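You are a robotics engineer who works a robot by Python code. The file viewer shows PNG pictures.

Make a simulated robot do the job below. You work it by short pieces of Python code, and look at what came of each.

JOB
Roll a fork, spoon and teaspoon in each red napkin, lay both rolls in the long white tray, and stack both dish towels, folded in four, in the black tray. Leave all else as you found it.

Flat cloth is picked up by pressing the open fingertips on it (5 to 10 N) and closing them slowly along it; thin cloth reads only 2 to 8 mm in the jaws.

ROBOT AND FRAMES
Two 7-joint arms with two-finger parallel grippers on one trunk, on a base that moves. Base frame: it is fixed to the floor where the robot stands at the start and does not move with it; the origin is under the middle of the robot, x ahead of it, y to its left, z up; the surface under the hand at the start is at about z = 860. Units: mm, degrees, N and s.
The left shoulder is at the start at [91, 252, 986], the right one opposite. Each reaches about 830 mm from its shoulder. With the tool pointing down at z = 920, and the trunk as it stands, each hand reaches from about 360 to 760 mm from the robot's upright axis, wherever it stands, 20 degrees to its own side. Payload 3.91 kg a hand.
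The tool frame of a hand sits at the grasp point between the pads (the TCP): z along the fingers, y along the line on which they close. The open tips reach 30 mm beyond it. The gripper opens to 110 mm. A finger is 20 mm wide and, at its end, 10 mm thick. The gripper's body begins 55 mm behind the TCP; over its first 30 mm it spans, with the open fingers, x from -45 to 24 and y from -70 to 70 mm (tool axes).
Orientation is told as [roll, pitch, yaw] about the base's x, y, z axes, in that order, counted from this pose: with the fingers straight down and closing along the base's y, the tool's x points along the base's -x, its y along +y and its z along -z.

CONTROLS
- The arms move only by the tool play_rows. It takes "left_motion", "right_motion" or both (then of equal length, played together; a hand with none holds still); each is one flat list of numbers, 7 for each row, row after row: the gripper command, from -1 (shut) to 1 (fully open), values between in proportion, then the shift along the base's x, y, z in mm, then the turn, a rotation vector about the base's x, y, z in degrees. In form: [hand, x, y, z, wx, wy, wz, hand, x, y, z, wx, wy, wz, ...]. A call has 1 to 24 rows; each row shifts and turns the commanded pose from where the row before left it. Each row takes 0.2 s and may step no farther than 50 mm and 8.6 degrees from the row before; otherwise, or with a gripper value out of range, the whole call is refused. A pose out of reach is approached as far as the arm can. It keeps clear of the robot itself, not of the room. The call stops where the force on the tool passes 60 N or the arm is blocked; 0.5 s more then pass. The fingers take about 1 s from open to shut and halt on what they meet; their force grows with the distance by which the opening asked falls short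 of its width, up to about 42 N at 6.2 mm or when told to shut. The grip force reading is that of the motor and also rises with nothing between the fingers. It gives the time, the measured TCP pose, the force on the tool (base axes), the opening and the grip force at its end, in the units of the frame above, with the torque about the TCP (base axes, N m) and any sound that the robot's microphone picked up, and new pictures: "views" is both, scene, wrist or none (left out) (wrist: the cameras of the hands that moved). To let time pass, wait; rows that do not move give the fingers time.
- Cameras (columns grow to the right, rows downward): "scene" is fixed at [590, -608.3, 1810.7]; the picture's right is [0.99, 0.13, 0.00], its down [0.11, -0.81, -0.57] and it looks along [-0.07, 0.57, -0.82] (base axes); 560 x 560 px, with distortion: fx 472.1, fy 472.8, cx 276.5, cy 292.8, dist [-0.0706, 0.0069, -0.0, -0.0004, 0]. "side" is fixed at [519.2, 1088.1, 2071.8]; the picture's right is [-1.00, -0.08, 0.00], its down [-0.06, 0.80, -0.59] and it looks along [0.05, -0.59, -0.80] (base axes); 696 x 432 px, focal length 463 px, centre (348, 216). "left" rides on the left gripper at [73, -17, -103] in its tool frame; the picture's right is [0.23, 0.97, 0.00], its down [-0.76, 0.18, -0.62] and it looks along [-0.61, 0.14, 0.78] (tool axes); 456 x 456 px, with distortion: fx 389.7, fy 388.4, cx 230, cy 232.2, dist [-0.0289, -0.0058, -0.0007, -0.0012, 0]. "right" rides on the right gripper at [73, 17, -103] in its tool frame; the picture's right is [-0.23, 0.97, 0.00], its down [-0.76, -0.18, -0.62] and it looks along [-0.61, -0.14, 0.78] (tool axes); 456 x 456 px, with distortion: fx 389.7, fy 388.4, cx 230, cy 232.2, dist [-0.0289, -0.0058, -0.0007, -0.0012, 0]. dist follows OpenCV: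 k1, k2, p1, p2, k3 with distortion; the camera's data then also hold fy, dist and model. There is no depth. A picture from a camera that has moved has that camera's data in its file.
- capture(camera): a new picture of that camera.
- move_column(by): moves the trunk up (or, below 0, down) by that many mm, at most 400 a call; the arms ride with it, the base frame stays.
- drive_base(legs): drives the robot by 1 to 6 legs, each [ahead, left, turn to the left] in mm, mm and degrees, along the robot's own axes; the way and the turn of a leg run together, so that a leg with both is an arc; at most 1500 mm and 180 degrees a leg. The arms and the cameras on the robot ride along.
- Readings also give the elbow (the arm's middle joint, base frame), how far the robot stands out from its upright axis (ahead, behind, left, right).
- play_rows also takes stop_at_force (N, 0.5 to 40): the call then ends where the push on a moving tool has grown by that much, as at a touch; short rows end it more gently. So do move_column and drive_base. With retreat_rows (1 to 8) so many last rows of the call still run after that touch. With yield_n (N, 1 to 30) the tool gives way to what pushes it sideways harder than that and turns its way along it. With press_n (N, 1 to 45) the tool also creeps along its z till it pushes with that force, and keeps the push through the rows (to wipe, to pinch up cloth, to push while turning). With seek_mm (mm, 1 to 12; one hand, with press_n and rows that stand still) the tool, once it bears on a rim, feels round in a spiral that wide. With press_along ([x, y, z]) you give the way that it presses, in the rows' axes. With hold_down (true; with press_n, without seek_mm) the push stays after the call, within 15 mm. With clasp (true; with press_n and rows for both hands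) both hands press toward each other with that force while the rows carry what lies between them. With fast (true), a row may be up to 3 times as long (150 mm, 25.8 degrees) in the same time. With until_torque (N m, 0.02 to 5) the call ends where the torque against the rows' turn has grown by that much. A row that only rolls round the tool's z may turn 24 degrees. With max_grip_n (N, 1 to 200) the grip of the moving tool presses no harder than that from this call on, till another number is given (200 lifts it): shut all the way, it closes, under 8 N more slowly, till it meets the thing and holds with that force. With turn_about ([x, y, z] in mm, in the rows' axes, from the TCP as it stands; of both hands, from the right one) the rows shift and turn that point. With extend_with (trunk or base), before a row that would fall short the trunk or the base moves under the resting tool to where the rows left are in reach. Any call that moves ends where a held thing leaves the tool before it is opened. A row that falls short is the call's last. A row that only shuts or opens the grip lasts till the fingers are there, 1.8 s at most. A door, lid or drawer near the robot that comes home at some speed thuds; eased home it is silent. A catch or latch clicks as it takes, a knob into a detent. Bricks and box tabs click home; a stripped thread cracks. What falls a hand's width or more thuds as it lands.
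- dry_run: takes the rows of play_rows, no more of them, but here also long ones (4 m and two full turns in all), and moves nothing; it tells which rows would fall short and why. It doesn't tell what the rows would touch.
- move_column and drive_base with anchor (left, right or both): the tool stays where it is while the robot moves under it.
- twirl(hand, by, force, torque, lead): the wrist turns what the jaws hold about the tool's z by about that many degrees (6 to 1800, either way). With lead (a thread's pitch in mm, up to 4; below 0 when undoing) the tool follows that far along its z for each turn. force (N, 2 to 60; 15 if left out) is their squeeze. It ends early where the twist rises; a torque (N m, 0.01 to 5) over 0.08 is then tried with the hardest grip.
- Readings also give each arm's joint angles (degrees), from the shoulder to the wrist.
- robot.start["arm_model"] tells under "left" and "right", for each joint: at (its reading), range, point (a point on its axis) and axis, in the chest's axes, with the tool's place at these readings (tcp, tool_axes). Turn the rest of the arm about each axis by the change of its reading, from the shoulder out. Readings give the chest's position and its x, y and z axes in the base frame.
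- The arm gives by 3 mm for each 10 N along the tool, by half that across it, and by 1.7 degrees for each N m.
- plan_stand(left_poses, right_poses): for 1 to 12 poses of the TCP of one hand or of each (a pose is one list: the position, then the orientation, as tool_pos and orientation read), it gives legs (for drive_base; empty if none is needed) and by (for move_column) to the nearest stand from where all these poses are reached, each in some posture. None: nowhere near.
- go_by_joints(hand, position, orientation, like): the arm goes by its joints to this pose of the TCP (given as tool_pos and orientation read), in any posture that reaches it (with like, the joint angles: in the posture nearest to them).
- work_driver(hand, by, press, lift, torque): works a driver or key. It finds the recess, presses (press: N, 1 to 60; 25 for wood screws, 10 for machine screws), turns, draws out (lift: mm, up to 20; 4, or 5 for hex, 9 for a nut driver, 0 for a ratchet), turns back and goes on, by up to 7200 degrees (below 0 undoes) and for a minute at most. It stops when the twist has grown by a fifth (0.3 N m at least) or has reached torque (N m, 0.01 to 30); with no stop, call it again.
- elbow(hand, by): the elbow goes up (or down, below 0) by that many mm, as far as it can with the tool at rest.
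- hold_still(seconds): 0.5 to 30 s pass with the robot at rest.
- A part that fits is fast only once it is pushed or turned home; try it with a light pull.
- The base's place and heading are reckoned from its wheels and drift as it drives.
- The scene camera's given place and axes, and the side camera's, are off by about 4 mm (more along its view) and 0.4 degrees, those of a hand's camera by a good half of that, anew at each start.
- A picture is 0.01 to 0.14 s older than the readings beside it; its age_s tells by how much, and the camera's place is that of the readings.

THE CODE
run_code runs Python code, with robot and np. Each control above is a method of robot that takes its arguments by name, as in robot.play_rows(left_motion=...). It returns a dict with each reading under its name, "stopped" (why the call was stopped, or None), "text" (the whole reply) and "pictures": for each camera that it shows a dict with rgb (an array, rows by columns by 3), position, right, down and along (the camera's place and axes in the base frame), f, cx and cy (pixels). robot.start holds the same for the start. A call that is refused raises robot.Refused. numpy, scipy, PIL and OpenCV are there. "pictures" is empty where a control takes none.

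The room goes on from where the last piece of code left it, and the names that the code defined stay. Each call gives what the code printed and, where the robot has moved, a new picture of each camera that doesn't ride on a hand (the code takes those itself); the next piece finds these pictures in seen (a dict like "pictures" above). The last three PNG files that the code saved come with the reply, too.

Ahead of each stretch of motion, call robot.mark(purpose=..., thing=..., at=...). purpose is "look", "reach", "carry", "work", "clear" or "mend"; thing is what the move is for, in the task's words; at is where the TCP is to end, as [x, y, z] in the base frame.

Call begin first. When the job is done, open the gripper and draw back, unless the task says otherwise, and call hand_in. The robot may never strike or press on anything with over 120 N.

Request:
begin()

```text
The code runs in /workdir/runs/start0.
clock: 0.0
left_tool_pos: [394.6, 349.2, 1029.9]
left_orientation: [-0.3, 0.3, 0.2]
left_wrist_force: [0.0, 0.0, 0.0]
left_moment: [0.0, 0.0, 0.0]
left_gripper_width: 110.0
left_gripper_force: 0.1
left_joint angles: [21.1, 118.4, 44.0, 114.6, -53.4, 99.9, -137.1]
left_elbow: [158.9, 535.0, 1149.9]
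right_tool_pos: [527.8, -15.0, 1034.0]
right_orientation: [0.0, 0.0, 0.0]
right_wrist_force: [0.0, 0.0, 0.0]
right_moment: [0.0, 0.0, 0.0]
right_gripper_width: 110.0
right_gripper_force: 0.1
right_joint angles: [155.1, 9.3, -89.9, 72.7, -64.1, 102.4, -113.7]
right_elbow: [382.8, -276.1, 1144.7]
trunk travel left (down, up): [-244.0, 270.0]
robot x, y, heading: [-3.2, -1.4, 0.3]
stands out: [580.0, 320.0, 610.0, 340.0]
chest position: [74.6, -0.0, 997.3]
chest axes: [[0.8037, 0.0, -0.5951], [0.0, 1.0, 0.0], [0.5951, 0.0, 0.8037]]
at 0 s; pictures: scene, side
```

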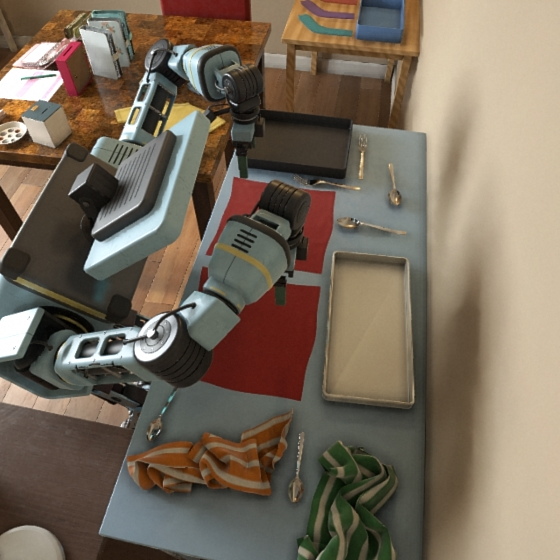

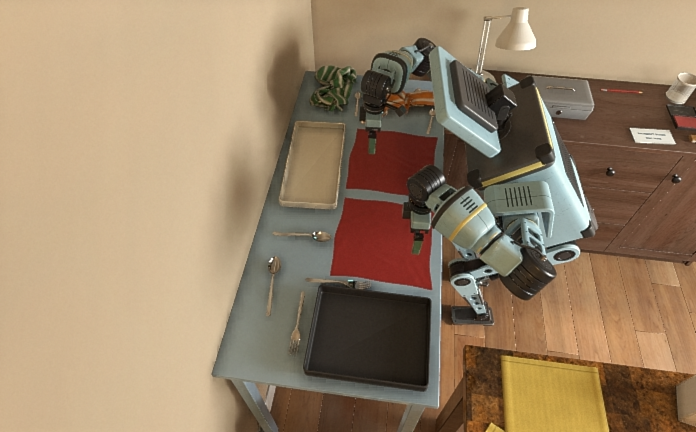

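```python
import cv2, json
from PIL import Image
print(robot.start.keys())
for k,v in robot.start.items():
    if k not in ('pictures','text'): print(k, v)
for n,p in robot.start['pictures'].items():
    print(n,{k:v for k,v in p.items() if k!='rgb'})
def save(img,name,scale=1,crop=None):
    if crop: img=img[crop[1]:crop[3],crop[0]:crop[2]]
    im=Image.fromarray(np.ascontiguousarray(img).astype(np.uint8))
    if scale!=1: im=im.resize((int(im.width*scale),int(im.height*scale)),Image.LANCZOS)
    im.save(name)
P=robot.start['pictures']
save(P['scene']['rgb'],'a.png',2.5,(80,90,460,560))
save(P['side']['rgb'],'b.png',3.2,(190,50,500,420))
```

```text
dict_keys(['stopped', 'text', 'clock', 'left_tool_pos', 'left_orientation', 'left_wrist_force', 'left_moment', 'left_gripper_width', 'left_gripper_force', 'left_joint angles', 'left_elbow', 'right_tool_pos', 'right_orientation', 'right_wrist_force', 'right_moment', 'right_gripper_width', 'right_gripper_force', 'right_joint angles', 'right_elbow', 'trunk travel left (down, up)', 'robot x, y, heading', 'stands out', 'chest position', 'chest axes', 'pictures', 'arm_model'])
stopped None
clock 0.0
left_tool_pos [394.6, 349.2, 1029.9]
left_orientation [-0.3, 0.3, 0.2]
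left_wrist_force [0.0, 0.0, 0.0]
left_moment [0.0, 0.0, 0.0]
left_gripper_width 110.0
left_gripper_force 0.1
left_joint angles [21.1, 118.4, 44.0, 114.6, -53.4, 99.9, -137.1]
left_elbow [158.9, 535.0, 1149.9]
right_tool_pos [527.8, -15.0, 1034.0]
right_orientation [0.0, 0.0, 0.0]
right_wrist_force [0.0, 0.0, 0.0]
right_moment [0.0, 0.0, 0.0]
right_gripper_width 110.0
right_gripper_force 0.1
right_joint angles [155.1, 9.3, -89.9, 72.7, -64.1, 102.4, -113.7]
right_elbow [382.8, -276.1, 1144.7]
trunk travel left (down, up) [-244.0, 270.0]
robot x, y, heading [-3.2, -1.4, 0.3]
stands out [580.0, 320.0, 610.0, 340.0]
chest position [74.6, -0.0, 997.3]
chest axes [[0.8037, 0.0, -0.5951], [0.0, 1.0, 0.0], [0.5951, 0.0, 0.8037]]
arm_model {'left': {'at': [21.05, 118.36, 44.02, 114.58, -53.37, 99.88, -137.15], 'range': [[-66.0, 170.0], [-23.0, 147.0], [-147.0, 147.0], [2.0, 144.0], [-164.0, 164.0], [-115.0, 115.0], [-172.0, 172.0]], 'point': [[20.0, 182.0, 0.0], [20.0, 252.0, 0.0], [3.0, 339.9, 44.3], [-23.2, 535.0, 172.4], [25.1, 489.4, 250.8], [125.7, 350.2, 369.8], [158.2, 349.9, 325.4]], 'axis': [[0.0, -1.0, 0.0], [0.9332, 0.0, 0.3592], [0.1706, -0.88, -0.4433], [0.8758, 0.3416, -0.341], [-0.4815, 0.6662, -0.5695], [0.5488, 0.7358, 0.3967], [-0.5906, 0.0054, 0.8069]], 'slides': [False, False, False, False, False, False, False], 'tcp': [237.9, 349.2, 216.5], 'tool_axes': [[-0.807, -0.0041, -0.5906], [-0.0001, 1.0, -0.0068], [0.5906, -0.0054, -0.8069]]}, 'right': {'at': [155.06, 9.35, -89.86, 72.74, -64.13, 102.43, -113.72], 'range': [[-66.0, 170.0], [-23.0, 147.0], [-147.0, 147.0], [2.0, 144.0], [-164.0, 164.0], [-115.0, 115.0], [-172.0, 172.0]], 'point': [[20.0, -182.0, 0.0], [20.0, -252.0, 0.0], [61.5, -268.2, 89.3], [160.5, -276.5, 302.2], [190.2, -202.0, 366.5], [229.2, -15.2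, 451.5], [261.9, -15.2, 407.4]], 'axis': [[0.0, -1.0, 0.0], [0.9067, 0.0, -0.4217], [0.4161, -0.1624, 0.8947], [-0.9069, -0.0024, 0.4214], [0.1868, 0.8941, 0.407], [-0.7356, 0.4019, -0.5453], [0.5957, 0.0005, -0.8032]], 'slides': [False, False, False, False, False, False, False], 'tcp': [342.4, -15.1, 298.9], 'tool_axes': [[-0.8032, -0.0004, -0.5957], [-0.0007, 1.0, 0.0002], [0.5957, 0.0005, -0.8032]]}}
scene {'position': array([ 590. , -608.3, 1810.7]), 'right': array([0.9914, 0.1306, 0.    ]), 'down': array([ 0.1071, -0.8126, -0.5729]), 'along': array([-0.0748,  0.5679, -0.8197]), 'f': 472.1, 'cx': 276.5, 'cy': 292.8, 'fy': 472.8, 'dist': array([-0.0706,  0.0069, -0.    , -0.0004,  0.    ]), 'model': 'radial', 'age_s': 0.086}
right {'position': array([ 453.9,    1.9, 1137.6]), 'right': array([0.2243, 0.9745, 0.0012]), 'down': array([ 0.7621, -0.1762,  0.6231]), 'along': array([ 0.6074, -0.1388, -0.7822]), 'f': 389.7, 'cx': 230.0, 'cy': 232.2, 'fy': 388.4, 'dist': array([-0.0289, -0.0058, -0.0007, -0.0012,  0.    ]), 'model': 'radial', 'age_s': 0.044}
left {'position': array([ 321.6,  332.5, 1134.2]), 'right': array([-0.2335,  0.9724, -0.0031]), 'down': array([0.7644, 0.1855, 0.6175]), 'along': array([ 0.601 ,  0.1418, -0.7866]), 'f': 389.7, 'cx': 230.0, 'cy': 232.2, 'fy': 388.4, 'dist': array([-0.0289, -0.0058, -0.0007, -0.0012,  0.    ]), 'model': 'radial', 'age_s': 0.024}
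side {'position': array([ 519.2, 1088.1, 2071.8]), 'right': array([-0.997 , -0.0778,  0.    ]), 'down': array([-0.0625,  0.8015, -0.5948]), 'along': array([ 0.0463, -0.593 , -0.8039]), 'f': 462.6, 'cx': 348.0, 'cy': 216.0, 'age_s': 0.095}
at 0 s; pictures: a.png, b.png
```

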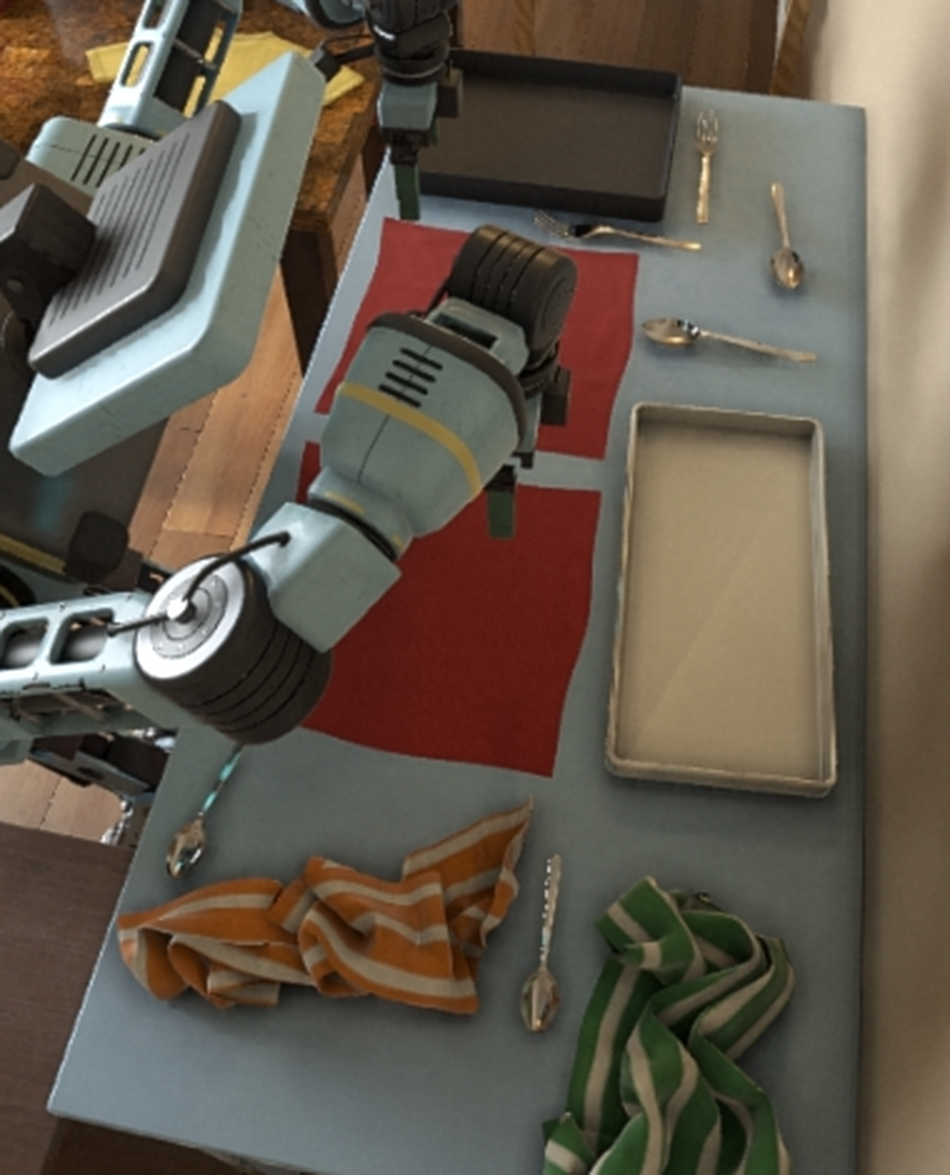

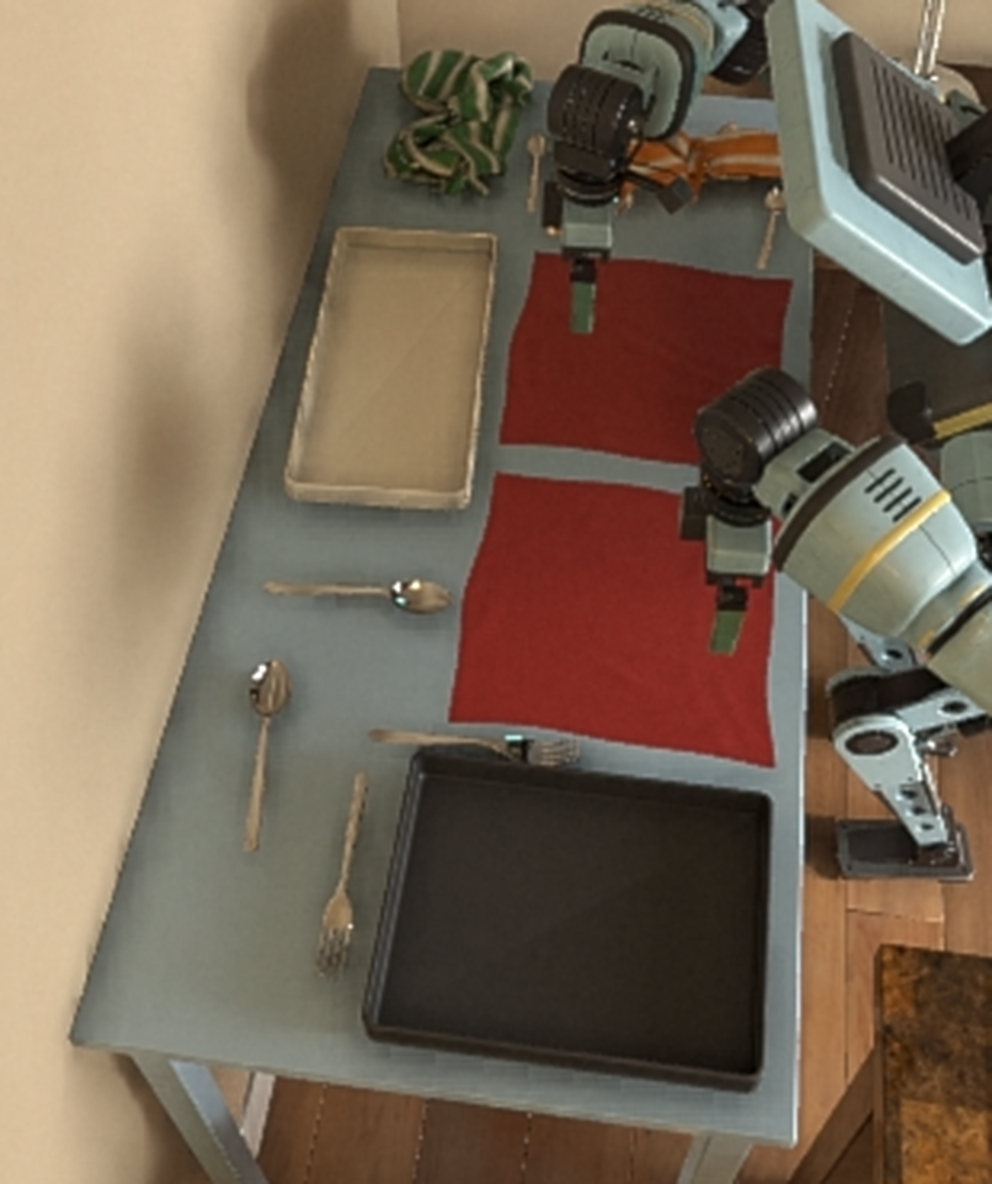

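```python
from scipy.spatial.transform import Rotation as Rot
from PIL import ImageDraw
def proj(p,X):
    X=np.asarray(X,float); d=X-p['position']
    zc=d@p['along']; x=(d@p['right'])/zc; y=(d@p['down'])/zc
    if 'dist' in p and p['dist'] is not None:
        k1,k2,p1,p2,k3=p['dist']; r2=x*x+y*y
        r2c=np.minimum(r2,1.6)
        rad=1+k1*r2c+k2*r2c**2+k3*r2c**3
        x,y=x*rad+2*p1*x*y+p2*(r2+2*x*x), y*rad+p1*(r2+2*y*y)+2*p2*x*y
    u=p['f']*x+p['cx']; v=p.get('fy',p['f'])*y+p['cy']
    u=np.where(zc>1,u,-1e4)
    return np.stack([u,v],-1)
def ray(p,u,v):
    K=np.array([[p['f'],0,p['cx']],[0,p.get('fy',p['f']),p['cy']],[0,0,1]])
    D=np.array(p['dist']) if 'dist' in p else np.zeros(5)
    x,y=cv2.undistortPoints(np.array([[[u,v]]],float),K,D)[0,0]
    d=x*p['right']+y*p['down']+p['along']
    return d/np.linalg.norm(d)
def onz(p,u,v,z=860):
    d=ray(p,u,v); t=(z-p['position'][2])/d[2]
    return p['position']+t*d
def tri(obs):
    A=np.zeros((3,3));b=np.zeros(3)
    for p,u,v in obs:
        d=ray(p,u,v); M=np.eye(3)-np.outer(d,d); A+=M; b+=M@p['position']
    X=np.linalg.solve(A,b)
    return X,[float(np.linalg.norm(np.cross(X-p['position'],ray(p,u,v)))) for p,u,v in obs]
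def ortho(p,xr,yr,z=860,s=1.0,grid=50,name=None,marks=None):
    # up = +x, left = +y
    xs=np.arange(xr[1],xr[0],-1/s); ys=np.arange(yr[1],yr[0],-1/s)
    X,Y=np.meshgrid(xs,ys,indexing='ij')
    uv=proj(p,np.stack([X,Y,np.full_like(X,z)],-1)).astype(np.float32)
    im=cv2.remap(np.ascontiguousarray(p['rgb']).astype(np.uint8),uv[...,0],uv[...,1],cv2.INTER_CUBIC)
    raw=im.copy()
    if grid:
        I=Image.fromarray(im); D=ImageDraw.Draw(I,'RGBA')
        for x in np.arange(np.ceil(xr[0]/grid)*grid,xr[1],grid):
            r=(xr[1]-x)*s; D.line([(0,r),(I.width,r)],fill=(255,255,0,60)); D.text((2,r+1),str(int(x)),fill=(255,255,255,255))
        for y in np.arange(np.ceil(yr[0]/grid)*grid,yr[1],grid):
            c=(yr[1]-y)*s; D.line([(c,0),(c,I.height)],fill=(255,255,0,60)); D.text((c+1,2),str(int(y)),fill=(255,255,255,255))
        if marks:
            for m in marks:
                c=(yr[1]-m[1])*s; r=(xr[1]-m[0])*s; D.ellipse([c-3,r-3,c+3,r+3],outline=(0,255,255,255))
        im=np.array(I)
    if name: Image.fromarray(im).save(name)
    return im
ortho(P['scene'],(250,950),(-800,800),name='a.png');
ortho(P['side'],(250,950),(-800,800),name='b.png');
save(np.hstack([P['left']['rgb'],P['right']['rgb']]),'c.png',1.6)
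```

```text
at 0 s; pictures: a.png, b.png, c.png
```

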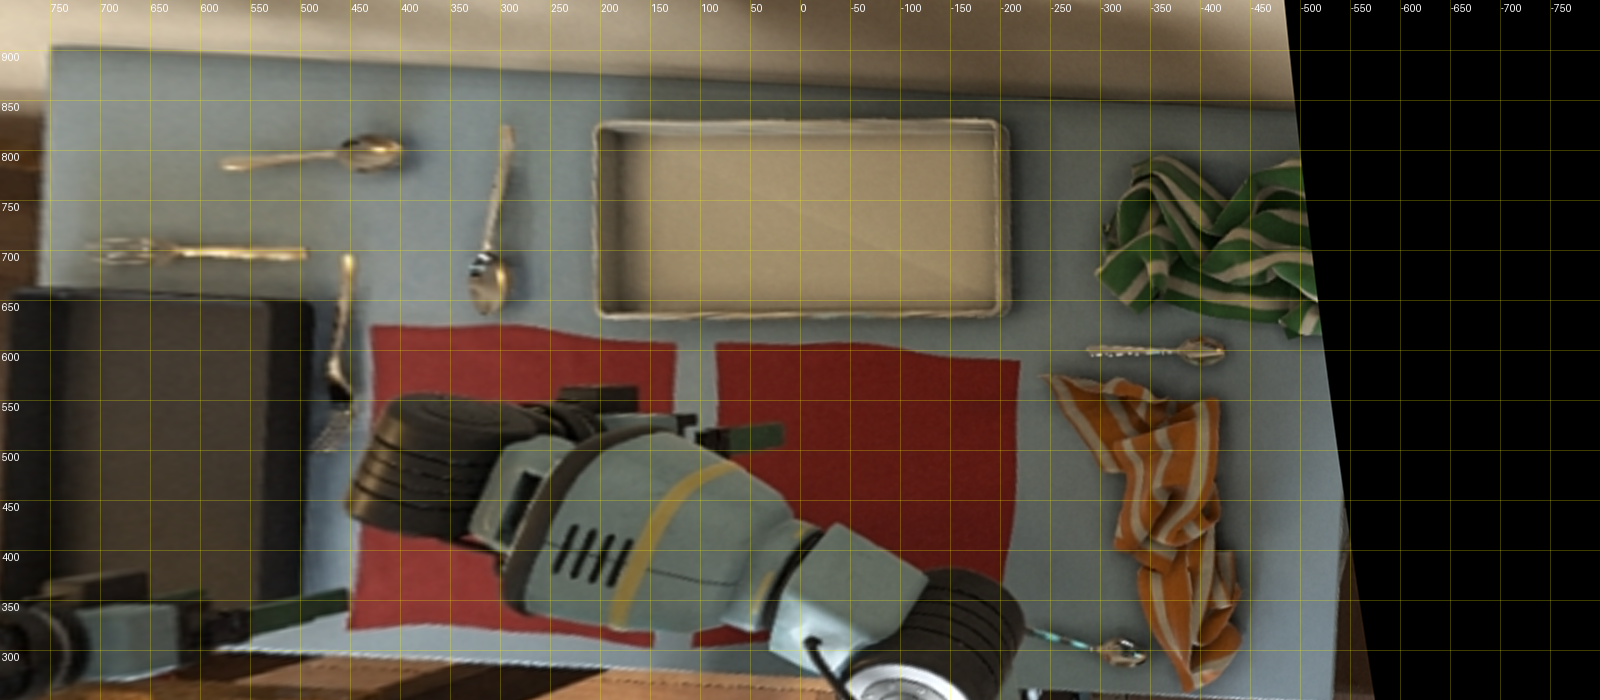

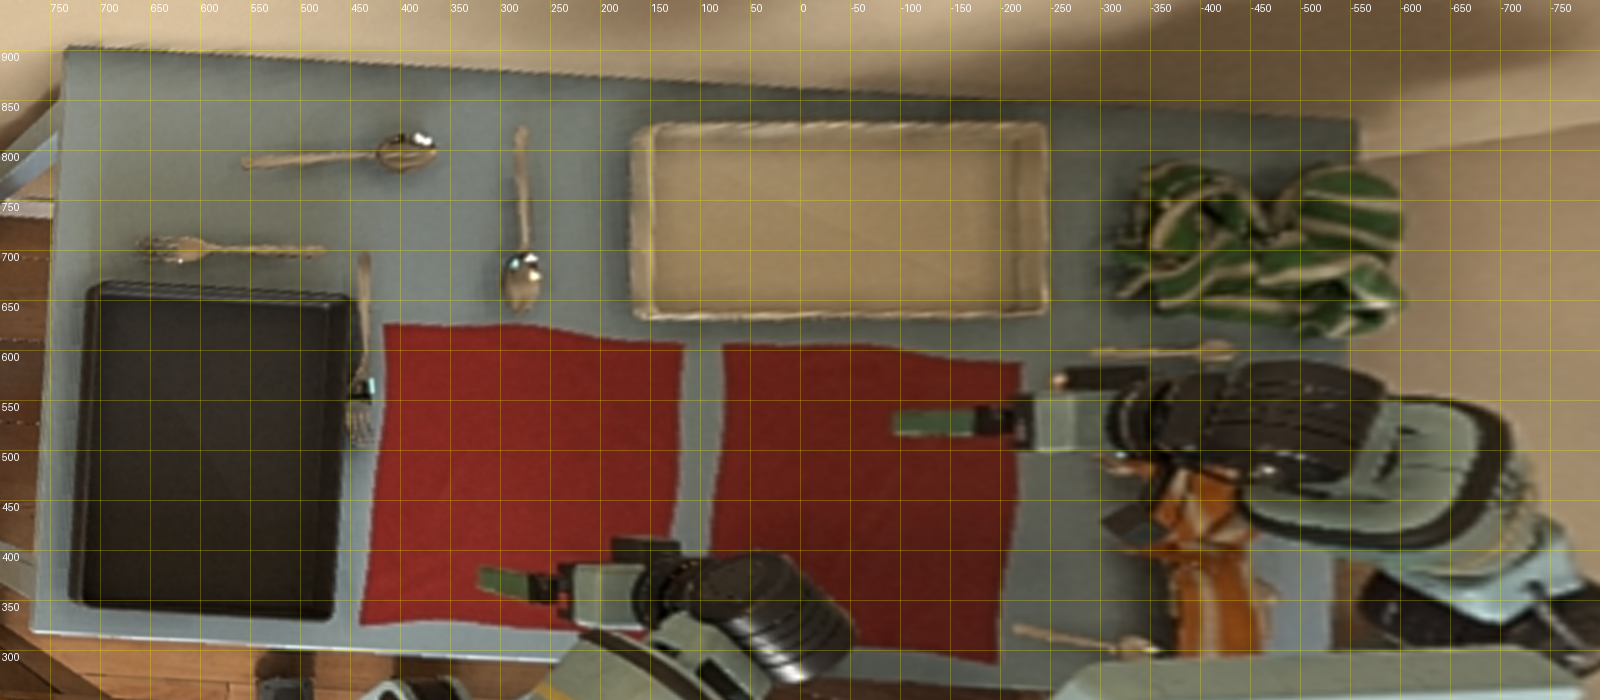

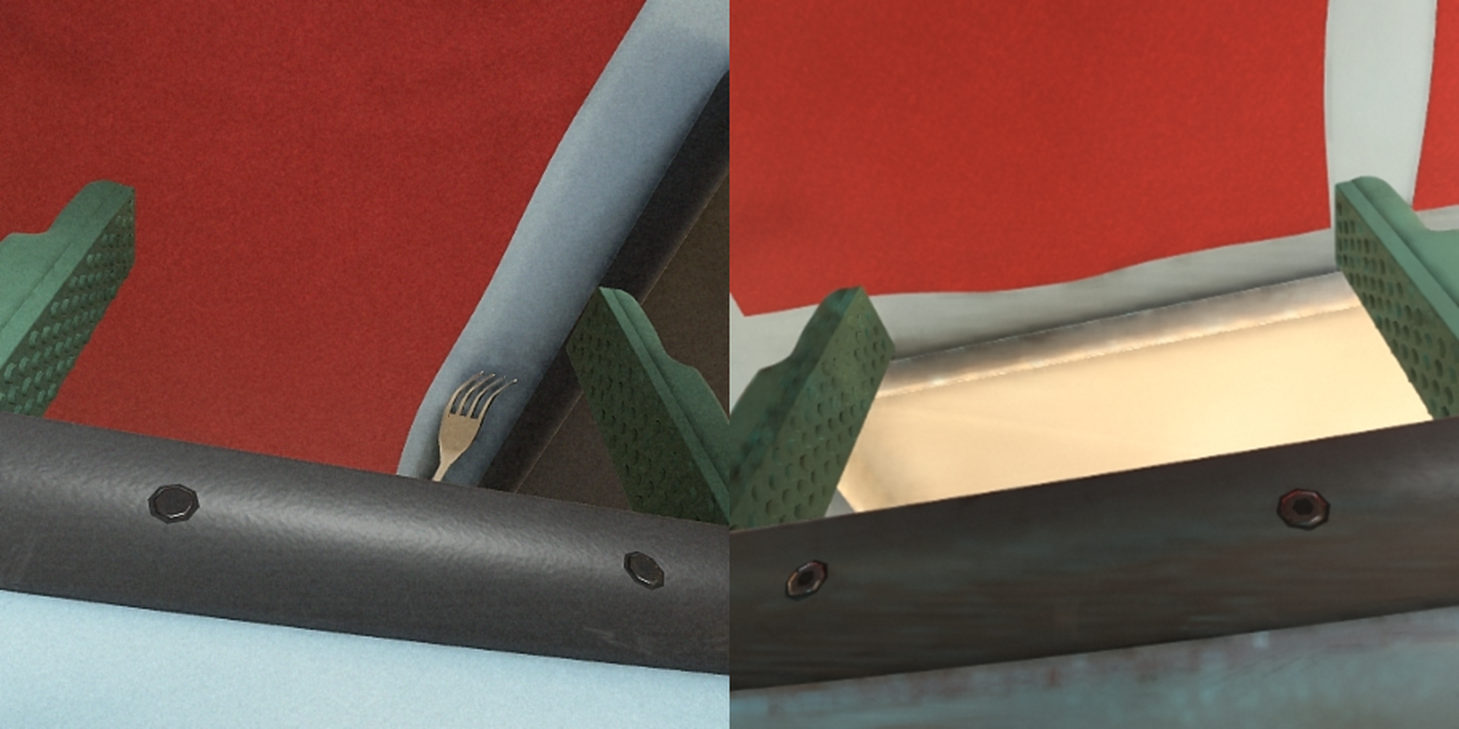

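```python
R0=np.diag([-1.,1,-1])
def Rm(o): return Rot.from_euler('xyz',o,degrees=True)
S=dict(robot.start)
def pos(h): return np.array(S[h+'_tool_pos'],float)
def ori(h): return np.array(S[h+'_orientation'],float)
def dry(h,wps,g=0):
    p=pos(h); R=Rm(ori(h)); rows=[]
    for q,o in wps:
        q=np.array(q,float); R2=Rm(o); rows+= [g,*(q-p),*(R2*R.inv()).as_rotvec(degrees=True)]; p=q;R=R2
    r=robot.dry_run(**{h+'_motion':[float(x) for x in rows]}); return r
r=dry('left',[([795,445,892],[0,0,90])]); print(r)
for h,q,o in [('left',[610,447,892],[0,0,0]),('left',[700,590,892],[0,0,90]),('left',[715,290,892],[0,0,0]),('left',[530,-60,892],[0,0,90]),('left',[320,50,892],[0,0,90]),('left',[330,410,892],[0,0,90]),('right',[310,-290,892],[0,0,-90]),('right',[600,-370,892],[0,0,-90]),('right',[545,280,892],[0,0,-90]),('right',[310,-170,892],[0,0,-90]),('right',[320,170,892],[0,0,-90])]:
    print(h,q,o,dry(h,[(q,o)])['text'])
ortho(P['scene'],(-400,950),(-1000,1000),z=860,s=0.6,grid=100,name='a.png');
ortho(P['side'],(-400,950),(-1000,1000),z=860,s=0.6,grid=100,name='b.png');
```

```text
{'stopped': None, 'text': 'left hand would fall short: row 1 (row 1: joint 2 at its end (1 is at the shoulder); short by 126.0 mm and 26.0 degrees; no clear posture reaches the last pose from here; it does with the base 200.0 mm ahead and 0.0 to the left; with extend_with the robot looks for a place from which the rows are in reach)', 'left hand would fall short': 'row 1 (row 1: joint 2 at its end (1 is at the shoulder); short by 126.0 mm and 26.0 degrees; no clear posture reaches the last pose from here; it does with the base 200.0 mm ahead and 0.0 to the left; with extend_with the robot looks for a place from which the rows are in reach)', 'pictures': {}}
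left [610, 447, 892] [0, 0, 0] every row is in reach
left [700, 590, 892] [0, 0, 90] left hand would fall short: row 1 (row 1: joint 2 at its end (1 is at the shoulder); short by 71.0 mm and 15.0 degrees; no clear posture reaches the last pose from here; it does with the base 200.0 mm ahead and 0.0 to the left; with extend_with the robot looks for a place from which the rows are in reach)
left [715, 290, 892] [0, 0, 0] left hand would fall short: row 1 (row 1: joint 2 at its end (1 is at the shoulder); short by 60.0 mm and 0.0 degrees; another posture of the arm reaches the last pose; with extend_with the robot looks for a place from which the rows are in reach)
left [530, -60, 892] [0, 0, 90] left hand would fall short: row 1 (row 1: joint 2 at its end (1 is at the shoulder); short by 202.0 mm and 40.0 degrees; the last pose is in reach with the trunk moved by 100.0 mm; with extend_with the robot looks for a place from which the rows are in reach)
left [320, 50, 892] [0, 0, 90] left hand would fall short: row 1 (row 1: joint 2 at its end (1 is at the shoulder); short by 58.0 mm and 15.0 degrees; another posture of the arm reaches the last pose; with extend_with the robot looks for a place from which the rows are in reach)
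left [330, 410, 892] [0, 0, 90] every row is in reach
right [310, -290, 892] [0, 0, -90] right hand would fall short: row 1 (row 1: joint 4 at its end (1 is at the shoulder); short by 23.0 mm and 5.0 degrees; the last pose is in reach with the trunk moved by -50.0 mm; with extend_with the robot looks for a place from which the rows are in reach)
right [600, -370, 892] [0, 0, -90] every row is in reach
right [545, 280, 892] [0, 0, -90] right hand would fall short: row 1 (row 1: the arm would meet the robot's body; short by 196.0 mm and 54.0 degrees; no clear posture reaches the last pose from here; it does with the base 141.0 mm ahead and 141.0 to the left; with extend_with the robot looks for a place from which the rows are in reach)
right [310, -170, 892] [0, 0, -90] right hand would fall short: row 1 (row 1: joint 4 at its end (1 is at the shoulder); short by 4.0 mm and 1.0 degrees; the last pose is in reach with the trunk moved by 150.0 mm; with extend_with the robot looks for a place from which the rows are in reach)
right [320, 170, 892] [0, 0, -90] right hand would fall short: row 1 (row 1: the arm would meet the robot's body; short by 38.0 mm and 11.0 degrees; the last pose is in reach with the trunk moved by 100.0 mm; with extend_with the robot looks for a place from which the rows are in reach)
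at 0 s; pictures: scene, side, a.png, b.png
```

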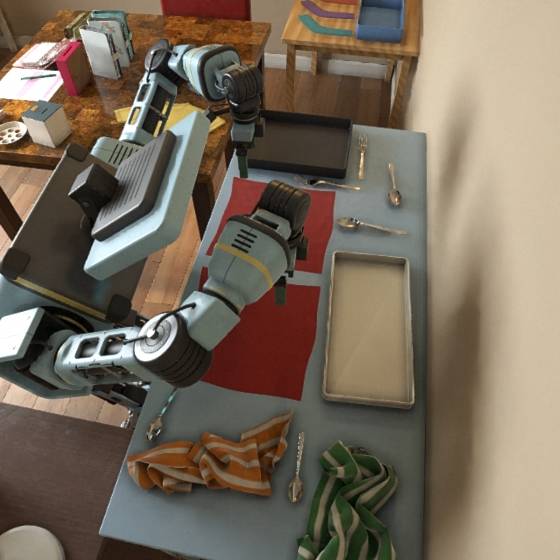

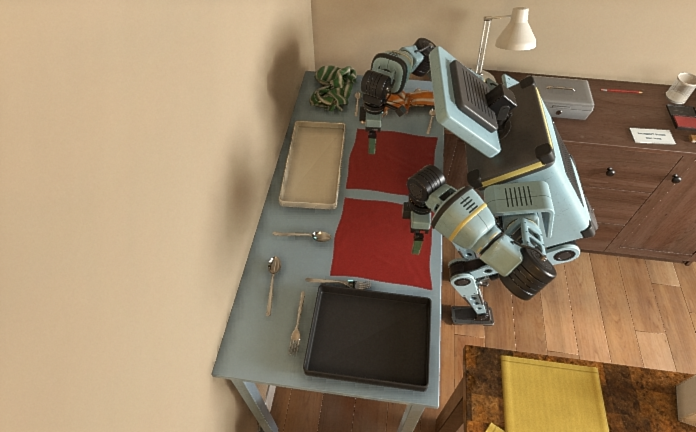

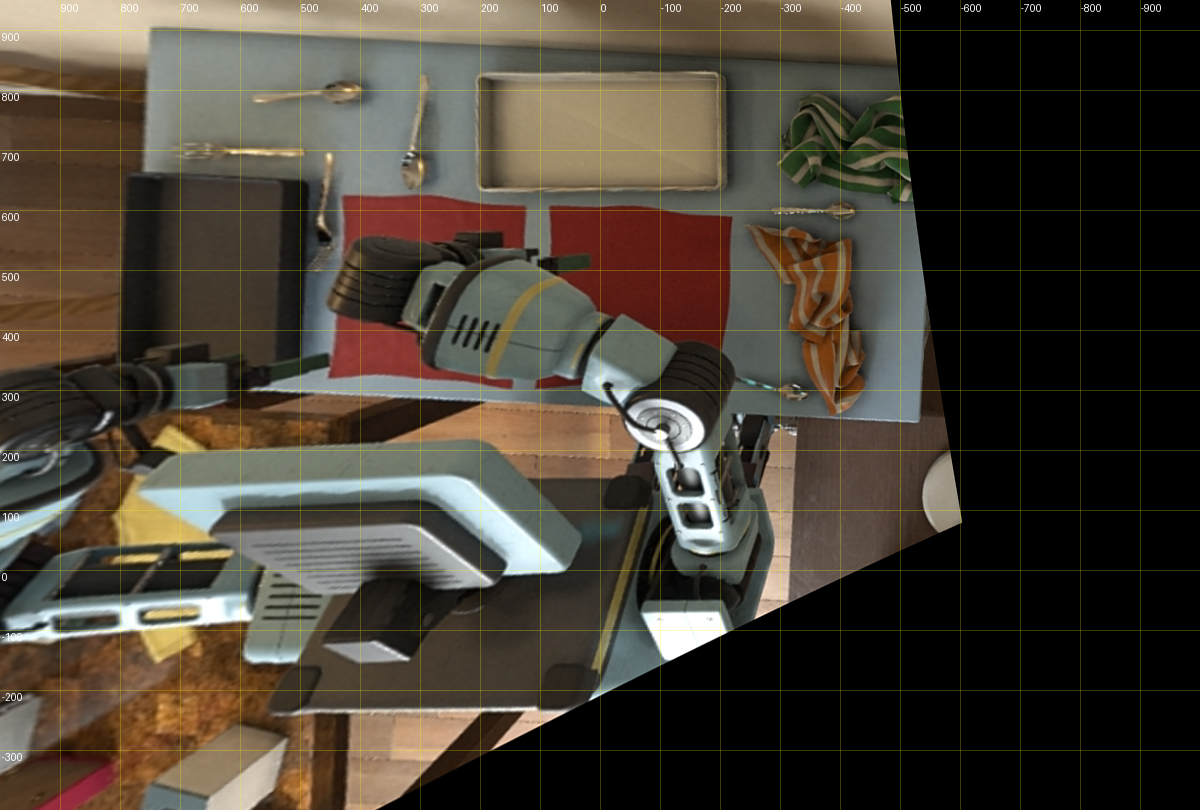

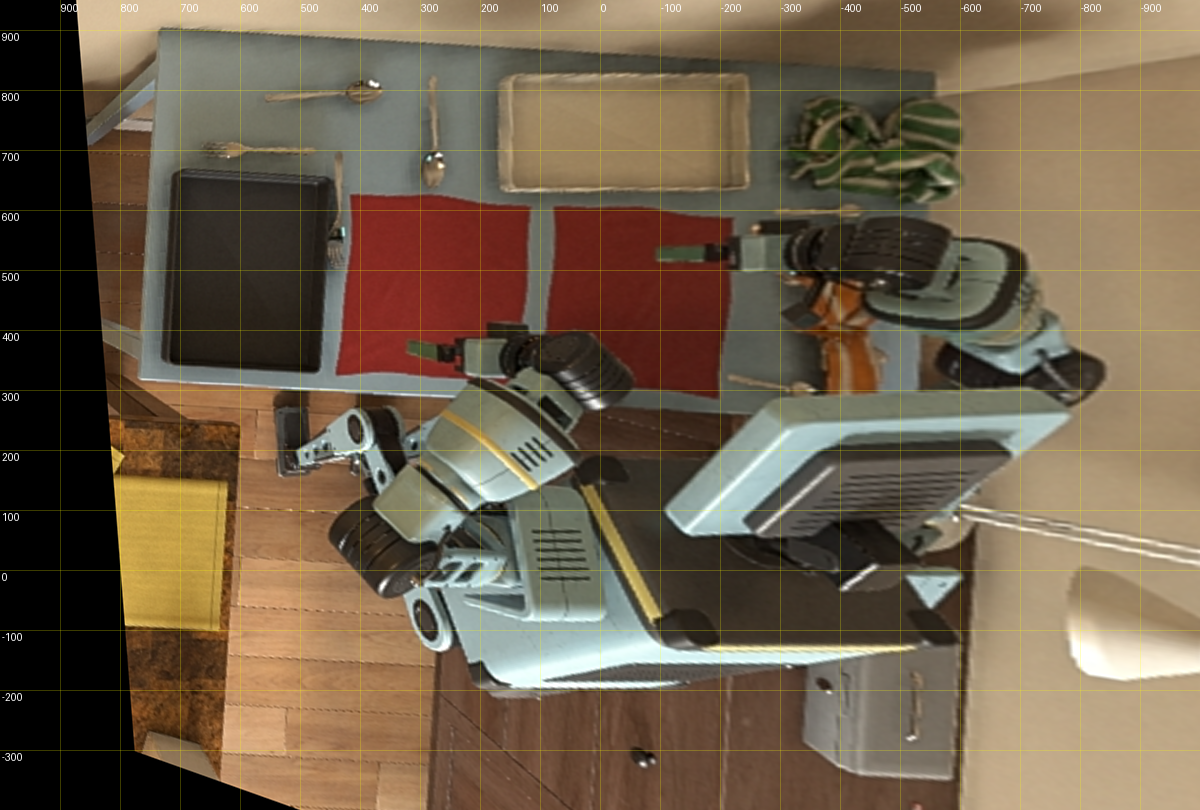

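```python
AM=robot.start['arm_model']
def chest(s=None):
    s=s or S
    return np.array(s['chest position'],float), np.array(s['chest axes'],float).T
def fk(h,q,ch=None):
    m=AM[h]; R=np.eye(3); t=np.zeros(3); pts=[];axs=[]
    for i in range(7):
        a=np.array(m['axis'][i]); a=a/np.linalg.norm(a); p=np.array(m['point'][i])
        pts.append(R@p+t); axs.append(R@a)
        Ri=Rot.from_rotvec(a*np.radians(q[i]-m['at'][i])).as_matrix()
        t=R@(p-Ri@p)+t; R=R@Ri
    tcp=R@np.array(m['tcp'])+t; T=R@np.array(m['tool_axes']).T
    c,C=ch if ch is not None else chest()
    return C@tcp+c, C@T, np.array(pts)@C.T+c, np.array(axs)@C.T
for h in ('left','right'):
    a,T,pts,axs=fk(h,S[h+'_joint angles']); print(a.round(1),T.round(2),pts.round(0))
def ps(L,Rr):
    kw={}
    if L: kw['left_poses']=L
    if Rr: kw['right_poses']=Rr
    try: return robot.plan_stand(**kw)['text']
    except Exception as e: return repr(e)
print(ps([[795,445,892,0,0,90],[700,590,892,0,0,90],[530,280,892,0,0,90]],None))
print(ps([[795,445,892,0,0,90]],None))
print(ps([[330,380,892,0,0,90],[620,380,892,0,0,90]],[[325,180,892,0,0,-90],[605,180,892,0,0,-90]]))
print(ps([[315,40,892,0,0,90],[600,40,892,0,0,90],[780,40,900,0,0,90]],[[305,-160,892,0,0,-90],[590,-160,892,0,0,-90],[780,-160,900,0,0,-90]]))
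print(ps([[315,40,892,0,0,90],[600,40,892,0,0,90]],[[305,-160,892,0,0,-90],[590,-160,892,0,0,-90]]))
print(ps([[610,447,892,0,0,0],[520,-60,900,0,0,90]],[[305,-290,892,0,0,-90],[600,-370,892,0,0,-90],[520,-60,900,0,0,-90]]))
save(P['side']['rgb'],'a.png',3.5,(400,60,696,432))
save(P['scene']['rgb'],'b.png',3,(0,100,280,560))
```

```text
[ 394.6  349.2 1029.9] [[-1.   -0.   -0.  ]
 [-0.    1.   -0.  ]
 [ 0.01 -0.   -1.  ]] [[  91.  182.  985.]
 [  91.  252.  985.]
 [ 103.  340. 1031.]
 [ 158.  535. 1150.]
 [ 244.  489. 1184.]
 [ 396.  350. 1220.]
 [ 395.  350. 1165.]]
[ 527.6  -14.8 1033.9] [[-1. -0.  0.]
 [ 0.  1.  0.]
 [-0.  0. -1.]] [[  91. -182.  985.]
 [  91. -252.  985.]
 [ 177. -268. 1033.]
 [ 383. -276. 1145.]
 [ 445. -202. 1179.]
 [ 527.  -15. 1224.]
 [ 527.  -15. 1169.]]
legs: [[150.0, 150.0, 0.0], [0.0, 0.0, -15.0]]
by: 100.0
legs: [[150.0, 150.0, 0.0], [0.0, 0.0, -15.0]]
by: 100.0
legs: [[75.0, 0.0, 0.0], [0.0, 0.0, 15.0]]
by: 0.0
legs: None
by: None
legs: [[75.0, 75.0, 0.0], [0.0, 0.0, -15.0]]
by: 200.0
legs: [[75.0, 0.0, 0.0], [0.0, 0.0, -15.0]]
by: 200.0
at 0 s; pictures: scene, side, a.png, b.png
```

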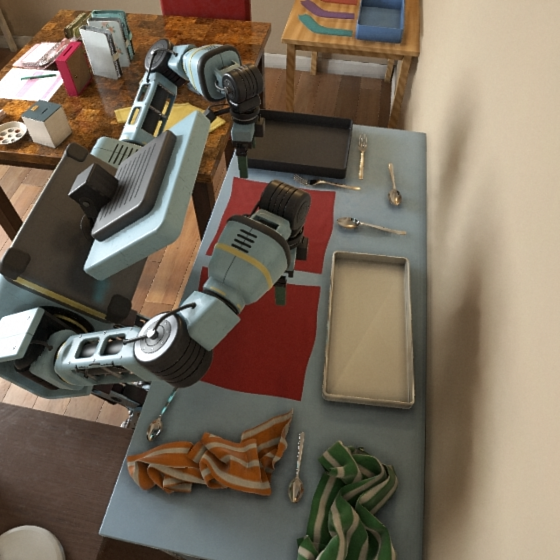

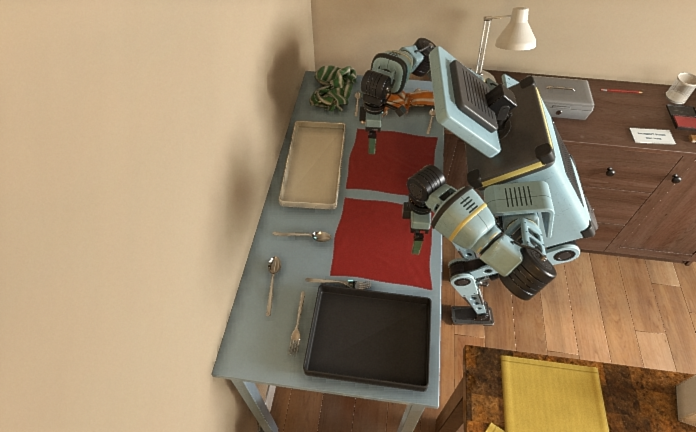

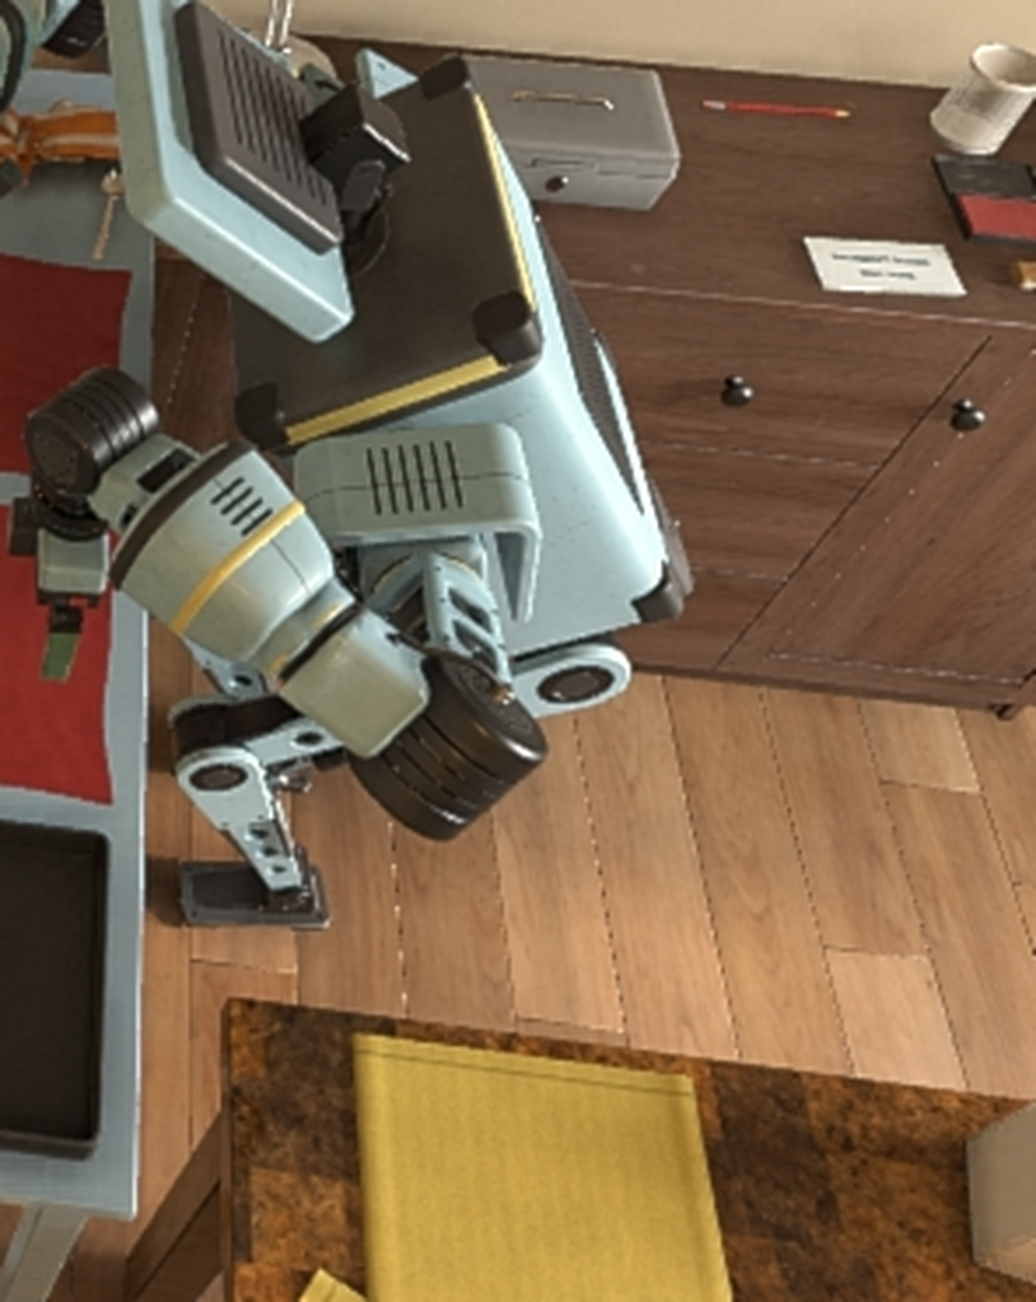

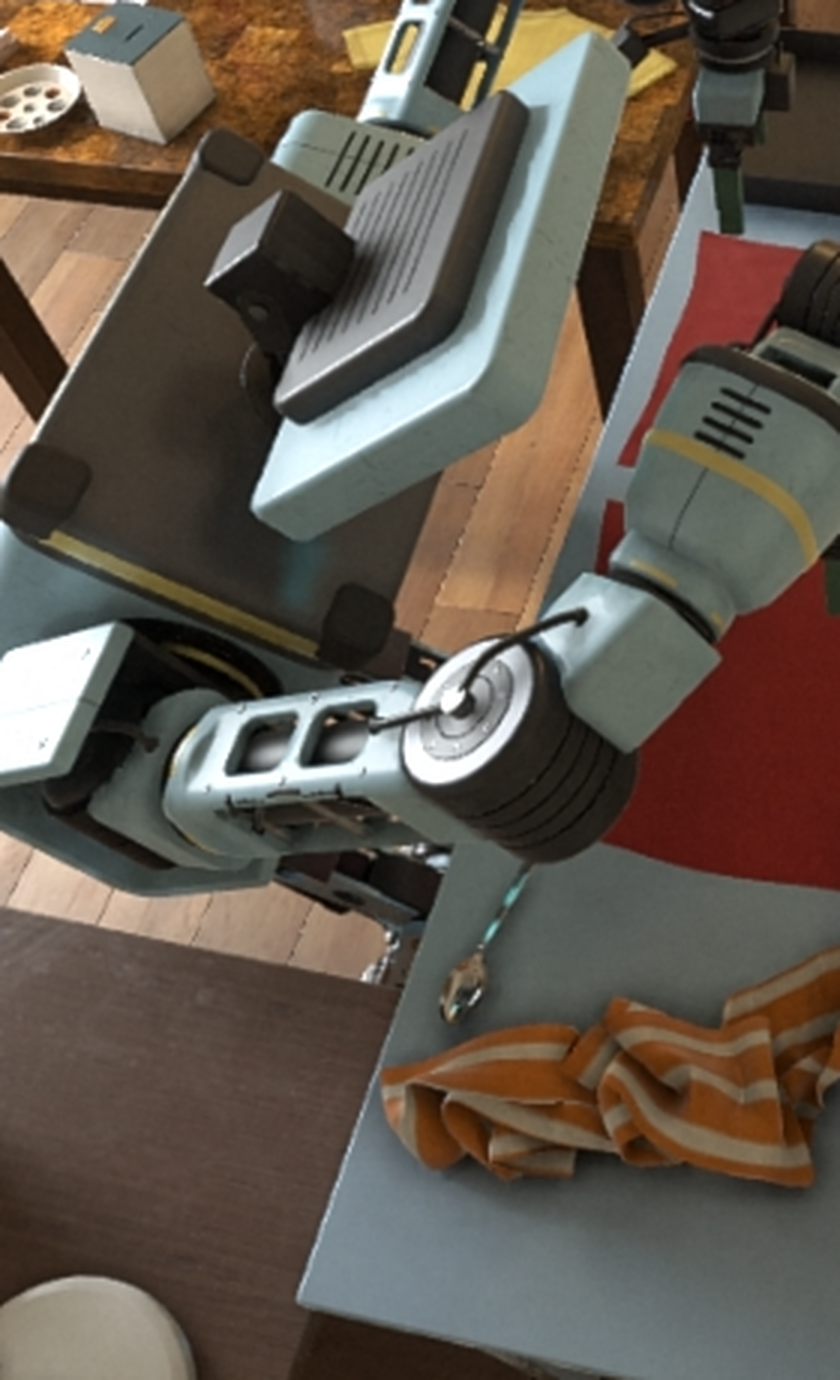

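```python
def upd(r,show=True):
    for k,v in r.items():
        if k not in('pictures','text'): S[k]=v
    if show: print(r['text'])
    return r
robot.mark(purpose='reach',thing='teaspoon',at=[310,-290,960])
r=upd(robot.move_column(by=180,anchor='both'))
```

```text
clock: 3.2
left_tool_pos: [394.3, 349.1, 1028.7]
left_orientation: [0.0, 0.4, 0.2]
left_wrist_force: [0.0, 0.2, -0.1]
left_moment: [-0.03, 0.01, 0.0]
left_gripper_width: 110.0
left_gripper_force: 0.1
left_joint angles: [-7.1, 117.1, 30.7, 123.5, -72.0, 75.0, -134.7]
left_elbow: [165.1, 541.1, 1290.9]
right_tool_pos: [527.9, -15.5, 1032.3]
right_orientation: [0.1, 0.0, 0.0]
right_wrist_force: [-0.1, 0.1, 0.2]
right_moment: [-0.01, -0.01, 0.0]
right_gripper_width: 110.0
right_gripper_force: 0.0
right_joint angles: [129.7, 10.7, -102.2, 79.7, -73.2, 83.9, -113.6]
right_elbow: [379.0, -285.1, 1246.1]
trunk travel left (down, up): [-424.0, 90.0]
robot x, y, heading: [-3.2, -1.4, 0.3]
stands out: [580.0, 280.0, 620.0, 360.0]
chest position: [38.6, 0.2, 1171.1]
chest axes: [[0.9123, 0.0, -0.4096], [0.0, 1.0, 0.0], [0.4096, 0.0, 0.9123]]
at 3 s; pictures: scene, side
```

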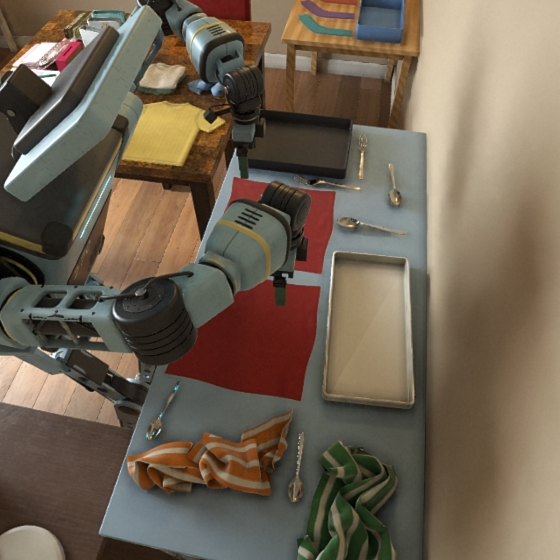

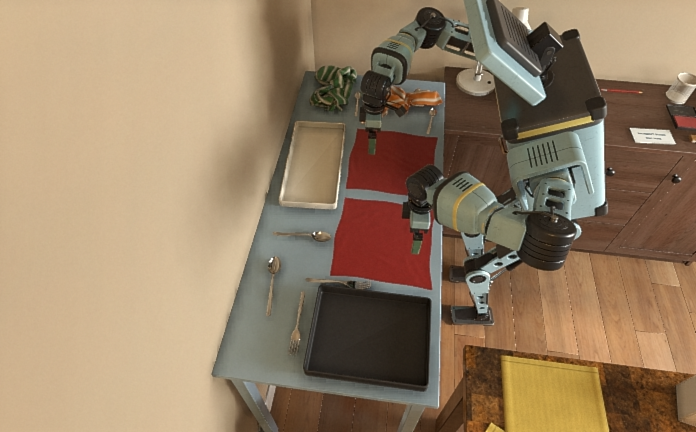

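```python
from scipy.spatial.transform import Slerp
from scipy.ndimage import gaussian_filter1d
G={'left':1.0,'right':1.0}
def gw(w): return float(np.clip(w/55.0-1,-1,1))
def asR(o): return o if isinstance(o,Rot) else Rm(o)
def plan(spec,v=40,w=7.5,smooth=0.6,start=None,nmin=None):
    """spec: {hand:[(pos|None,ori|None,grip|None),...]}; the same number of waypoints for each hand"""
    hs=list(spec); K=len(spec[hs[0]]); W={}
    for h in hs:
        p,R,g=(start[h] if start and h in start else (pos(h),Rm(ori(h)),G[h])); L=[(np.array(p,float),asR(R),g)]
        for wp in spec[h]:
            wp=list(wp)+[None]*(3-len(wp))
            L.append((L[-1][0] if wp[0] is None else np.array(wp[0],float), L[-1][1] if wp[1] is None else asR(wp[1]), L[-1][2] if wp[2] is None else wp[2]))
        W[h]=L
    vs=v if hasattr(v,'__len__') else [v]*K
    dur=[max(1e-3,max(max(np.linalg.norm(W[h][k+1][0]-W[h][k][0])/vs[k],np.degrees((W[h][k+1][1]*W[h][k][1].inv()).magnitude())/w) for h in hs)) for k in range(K)]
    T=np.r_[0,np.cumsum(dur)]; n=max(int(np.ceil(T[-1]+0.6)),nmin or 1)
    u=np.linspace(0,1,n+1)
    if n>2:
        sp=np.ones(n); sp[0]=0.7; sp[-1]=0.7; u=np.r_[0,np.cumsum(sp)]/sp.sum()
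    ts=np.clip(u*T[-1],0,T[-1]); out={}; poses={}
    for h in hs:
        Pp=np.array([np.interp(ts,T,[x[0][i] for x in W[h]]) for i in range(3)]).T
        if smooth and n>3:
            ext=np.vstack([2*Pp[0]-Pp[3:0:-1],Pp,2*Pp[-1]-Pp[-2:-5:-1]]); Pp=gaussian_filter1d(ext,smooth,axis=0,radius=3)[3:-3]
        Rs=Slerp(T,Rot.concatenate([x[1] for x in W[h]]))(ts); gs=np.interp(ts,T,[x[2] for x in W[h]])
        out[h]=np.array([[gs[i+1],*(Pp[i+1]-Pp[i]),*(Rs[i+1]*Rs[i].inv()).as_rotvec(degrees=True)] for i in range(n)])
        poses[h]=(Pp,Rs)
    return out,poses
def flat(a): return [float(round(x,4)) for x in np.asarray(a).ravel()]
def check(spec,**kw):
    out,_=plan(spec,**kw); n=len(next(iter(out.values())))
    if n>24:
        k=int(np.ceil(n/24)); o2={}
        for h,a in out.items():
            rows=[]
            for i in range(0,n,k):
                b=a[i:i+k]; R=Rot.identity()
                for x in b: R=Rot.from_rotvec(x[4:],degrees=True)*R
                rows.append([b[-1,0],*b[:,1:4].sum(0),*R.as_rotvec(degrees=True)])
            o2[h]=np.array(rows)
        out=o2
    return robot.dry_run(**{h+'_motion':flat(a) for h,a in out.items()})['text']
def brief():
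    s=f"t={S['clock']} stop={S.get('stopped')}"
    for h in('left','right'):
        s+=f"\n {h}: p{S[h+'_tool_pos']} o{S[h+'_orientation']} F{S[h+'_wrist_force']} w={S[h+'_gripper_width']} gf={S[h+'_gripper_force']} q{S[h+'_joint angles']} el{S[h+'_elbow']}"
    print(s)
KNOWN=set(robot.start.keys())
def play(rows,quiet=False,**kw):
    n=len(next(iter(rows.values()))); views=kw.pop('views',None); k=int(np.ceil(n/24)); m=int(np.ceil(n/k))
    for i in range(0,n,m):
        a={h+'_motion':flat(x[i:i+m]) for h,x in rows.items()}
        if views and i+m>=n: a['views']=views
        r=upd(robot.play_rows(**a,**kw),False)
        for h,x in rows.items(): G[h]=float(np.asarray(x)[min(i+m,n)-1][0])
        ex={k_:v for k_,v in r.items() if k_ not in KNOWN}
        if ex: print(ex)
        if r['stopped']: break
    if not quiet: brief()
    return r
def go(spec,v=40,w=7.5,smooth=0.6,nmin=None,force=False,**kw):
    if not force:
        t=check(spec,v=v,w=w,smooth=smooth,nmin=nmin)
        if 'every row is in reach' not in t or 'short' in t: raise RuntimeError(t)
    out,_=plan(spec,v=v,w=w,smooth=smooth,nmin=nmin); return play(out,**kw)
def cap(c):
    r=robot.capture(camera=c); return r['pictures'][c]
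print(check({'right':[([305,-295,960],[0,0,-97]),([305,-295,890],None),([305,-295,960],None),([520,-60,940],[0,0,-93]),([520,-60,900],None),([600,-370,960],[0,0,-90]),([600,-370,890],None)]}))
print(check({'left':[([600,450,960],[0,0,0]),([600,450,890],None),([600,450,960],None),([520,-60,940],[0,0,87]),([520,-60,900],None)],'right':[([400,-295,960],[0,0,-90]),(None,),(None,),(None,),(None,)]}))
print(check({'left':[([500,40,960],[0,0,87]),([590,40,890],None),([450,40,960],None),([320,40,890],None)],'right':[([500,-170,960],[0,0,-93]),([580,-170,890],None),([450,-170,960],None),([310,-170,890],None)]}))
ortho(seen['scene'],(240,660),(-480,-180),z=865,s=2.2,name='a.png');
ortho(seen['side'],(240,660),(-480,-180),z=865,s=2.2,name='b.png');
```

```text
every row is in reach
left hand would fall short: row 12, 13, 14, 15, 16 (row 12: joint 1, 2 at its end (1 is at the shoulder); short by 21.0 mm and 3.0 degrees; the last pose is in reach with the trunk moved by -300.0 mm; with extend_with the robot looks for a place from which the rows are in reach)
left hand would fall short: row 10, 11, 12, 13, 14, 15, 16, 23, 24 (row 10: joint 1, 2 at its end (1 is at the shoulder); short by 15.0 mm and 3.0 degrees; another posture of the arm reaches the last pose; with extend_with the robot looks for a place from which the rows are in reach)
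at 3 s; pictures: scene, side, a.png, b.png
```

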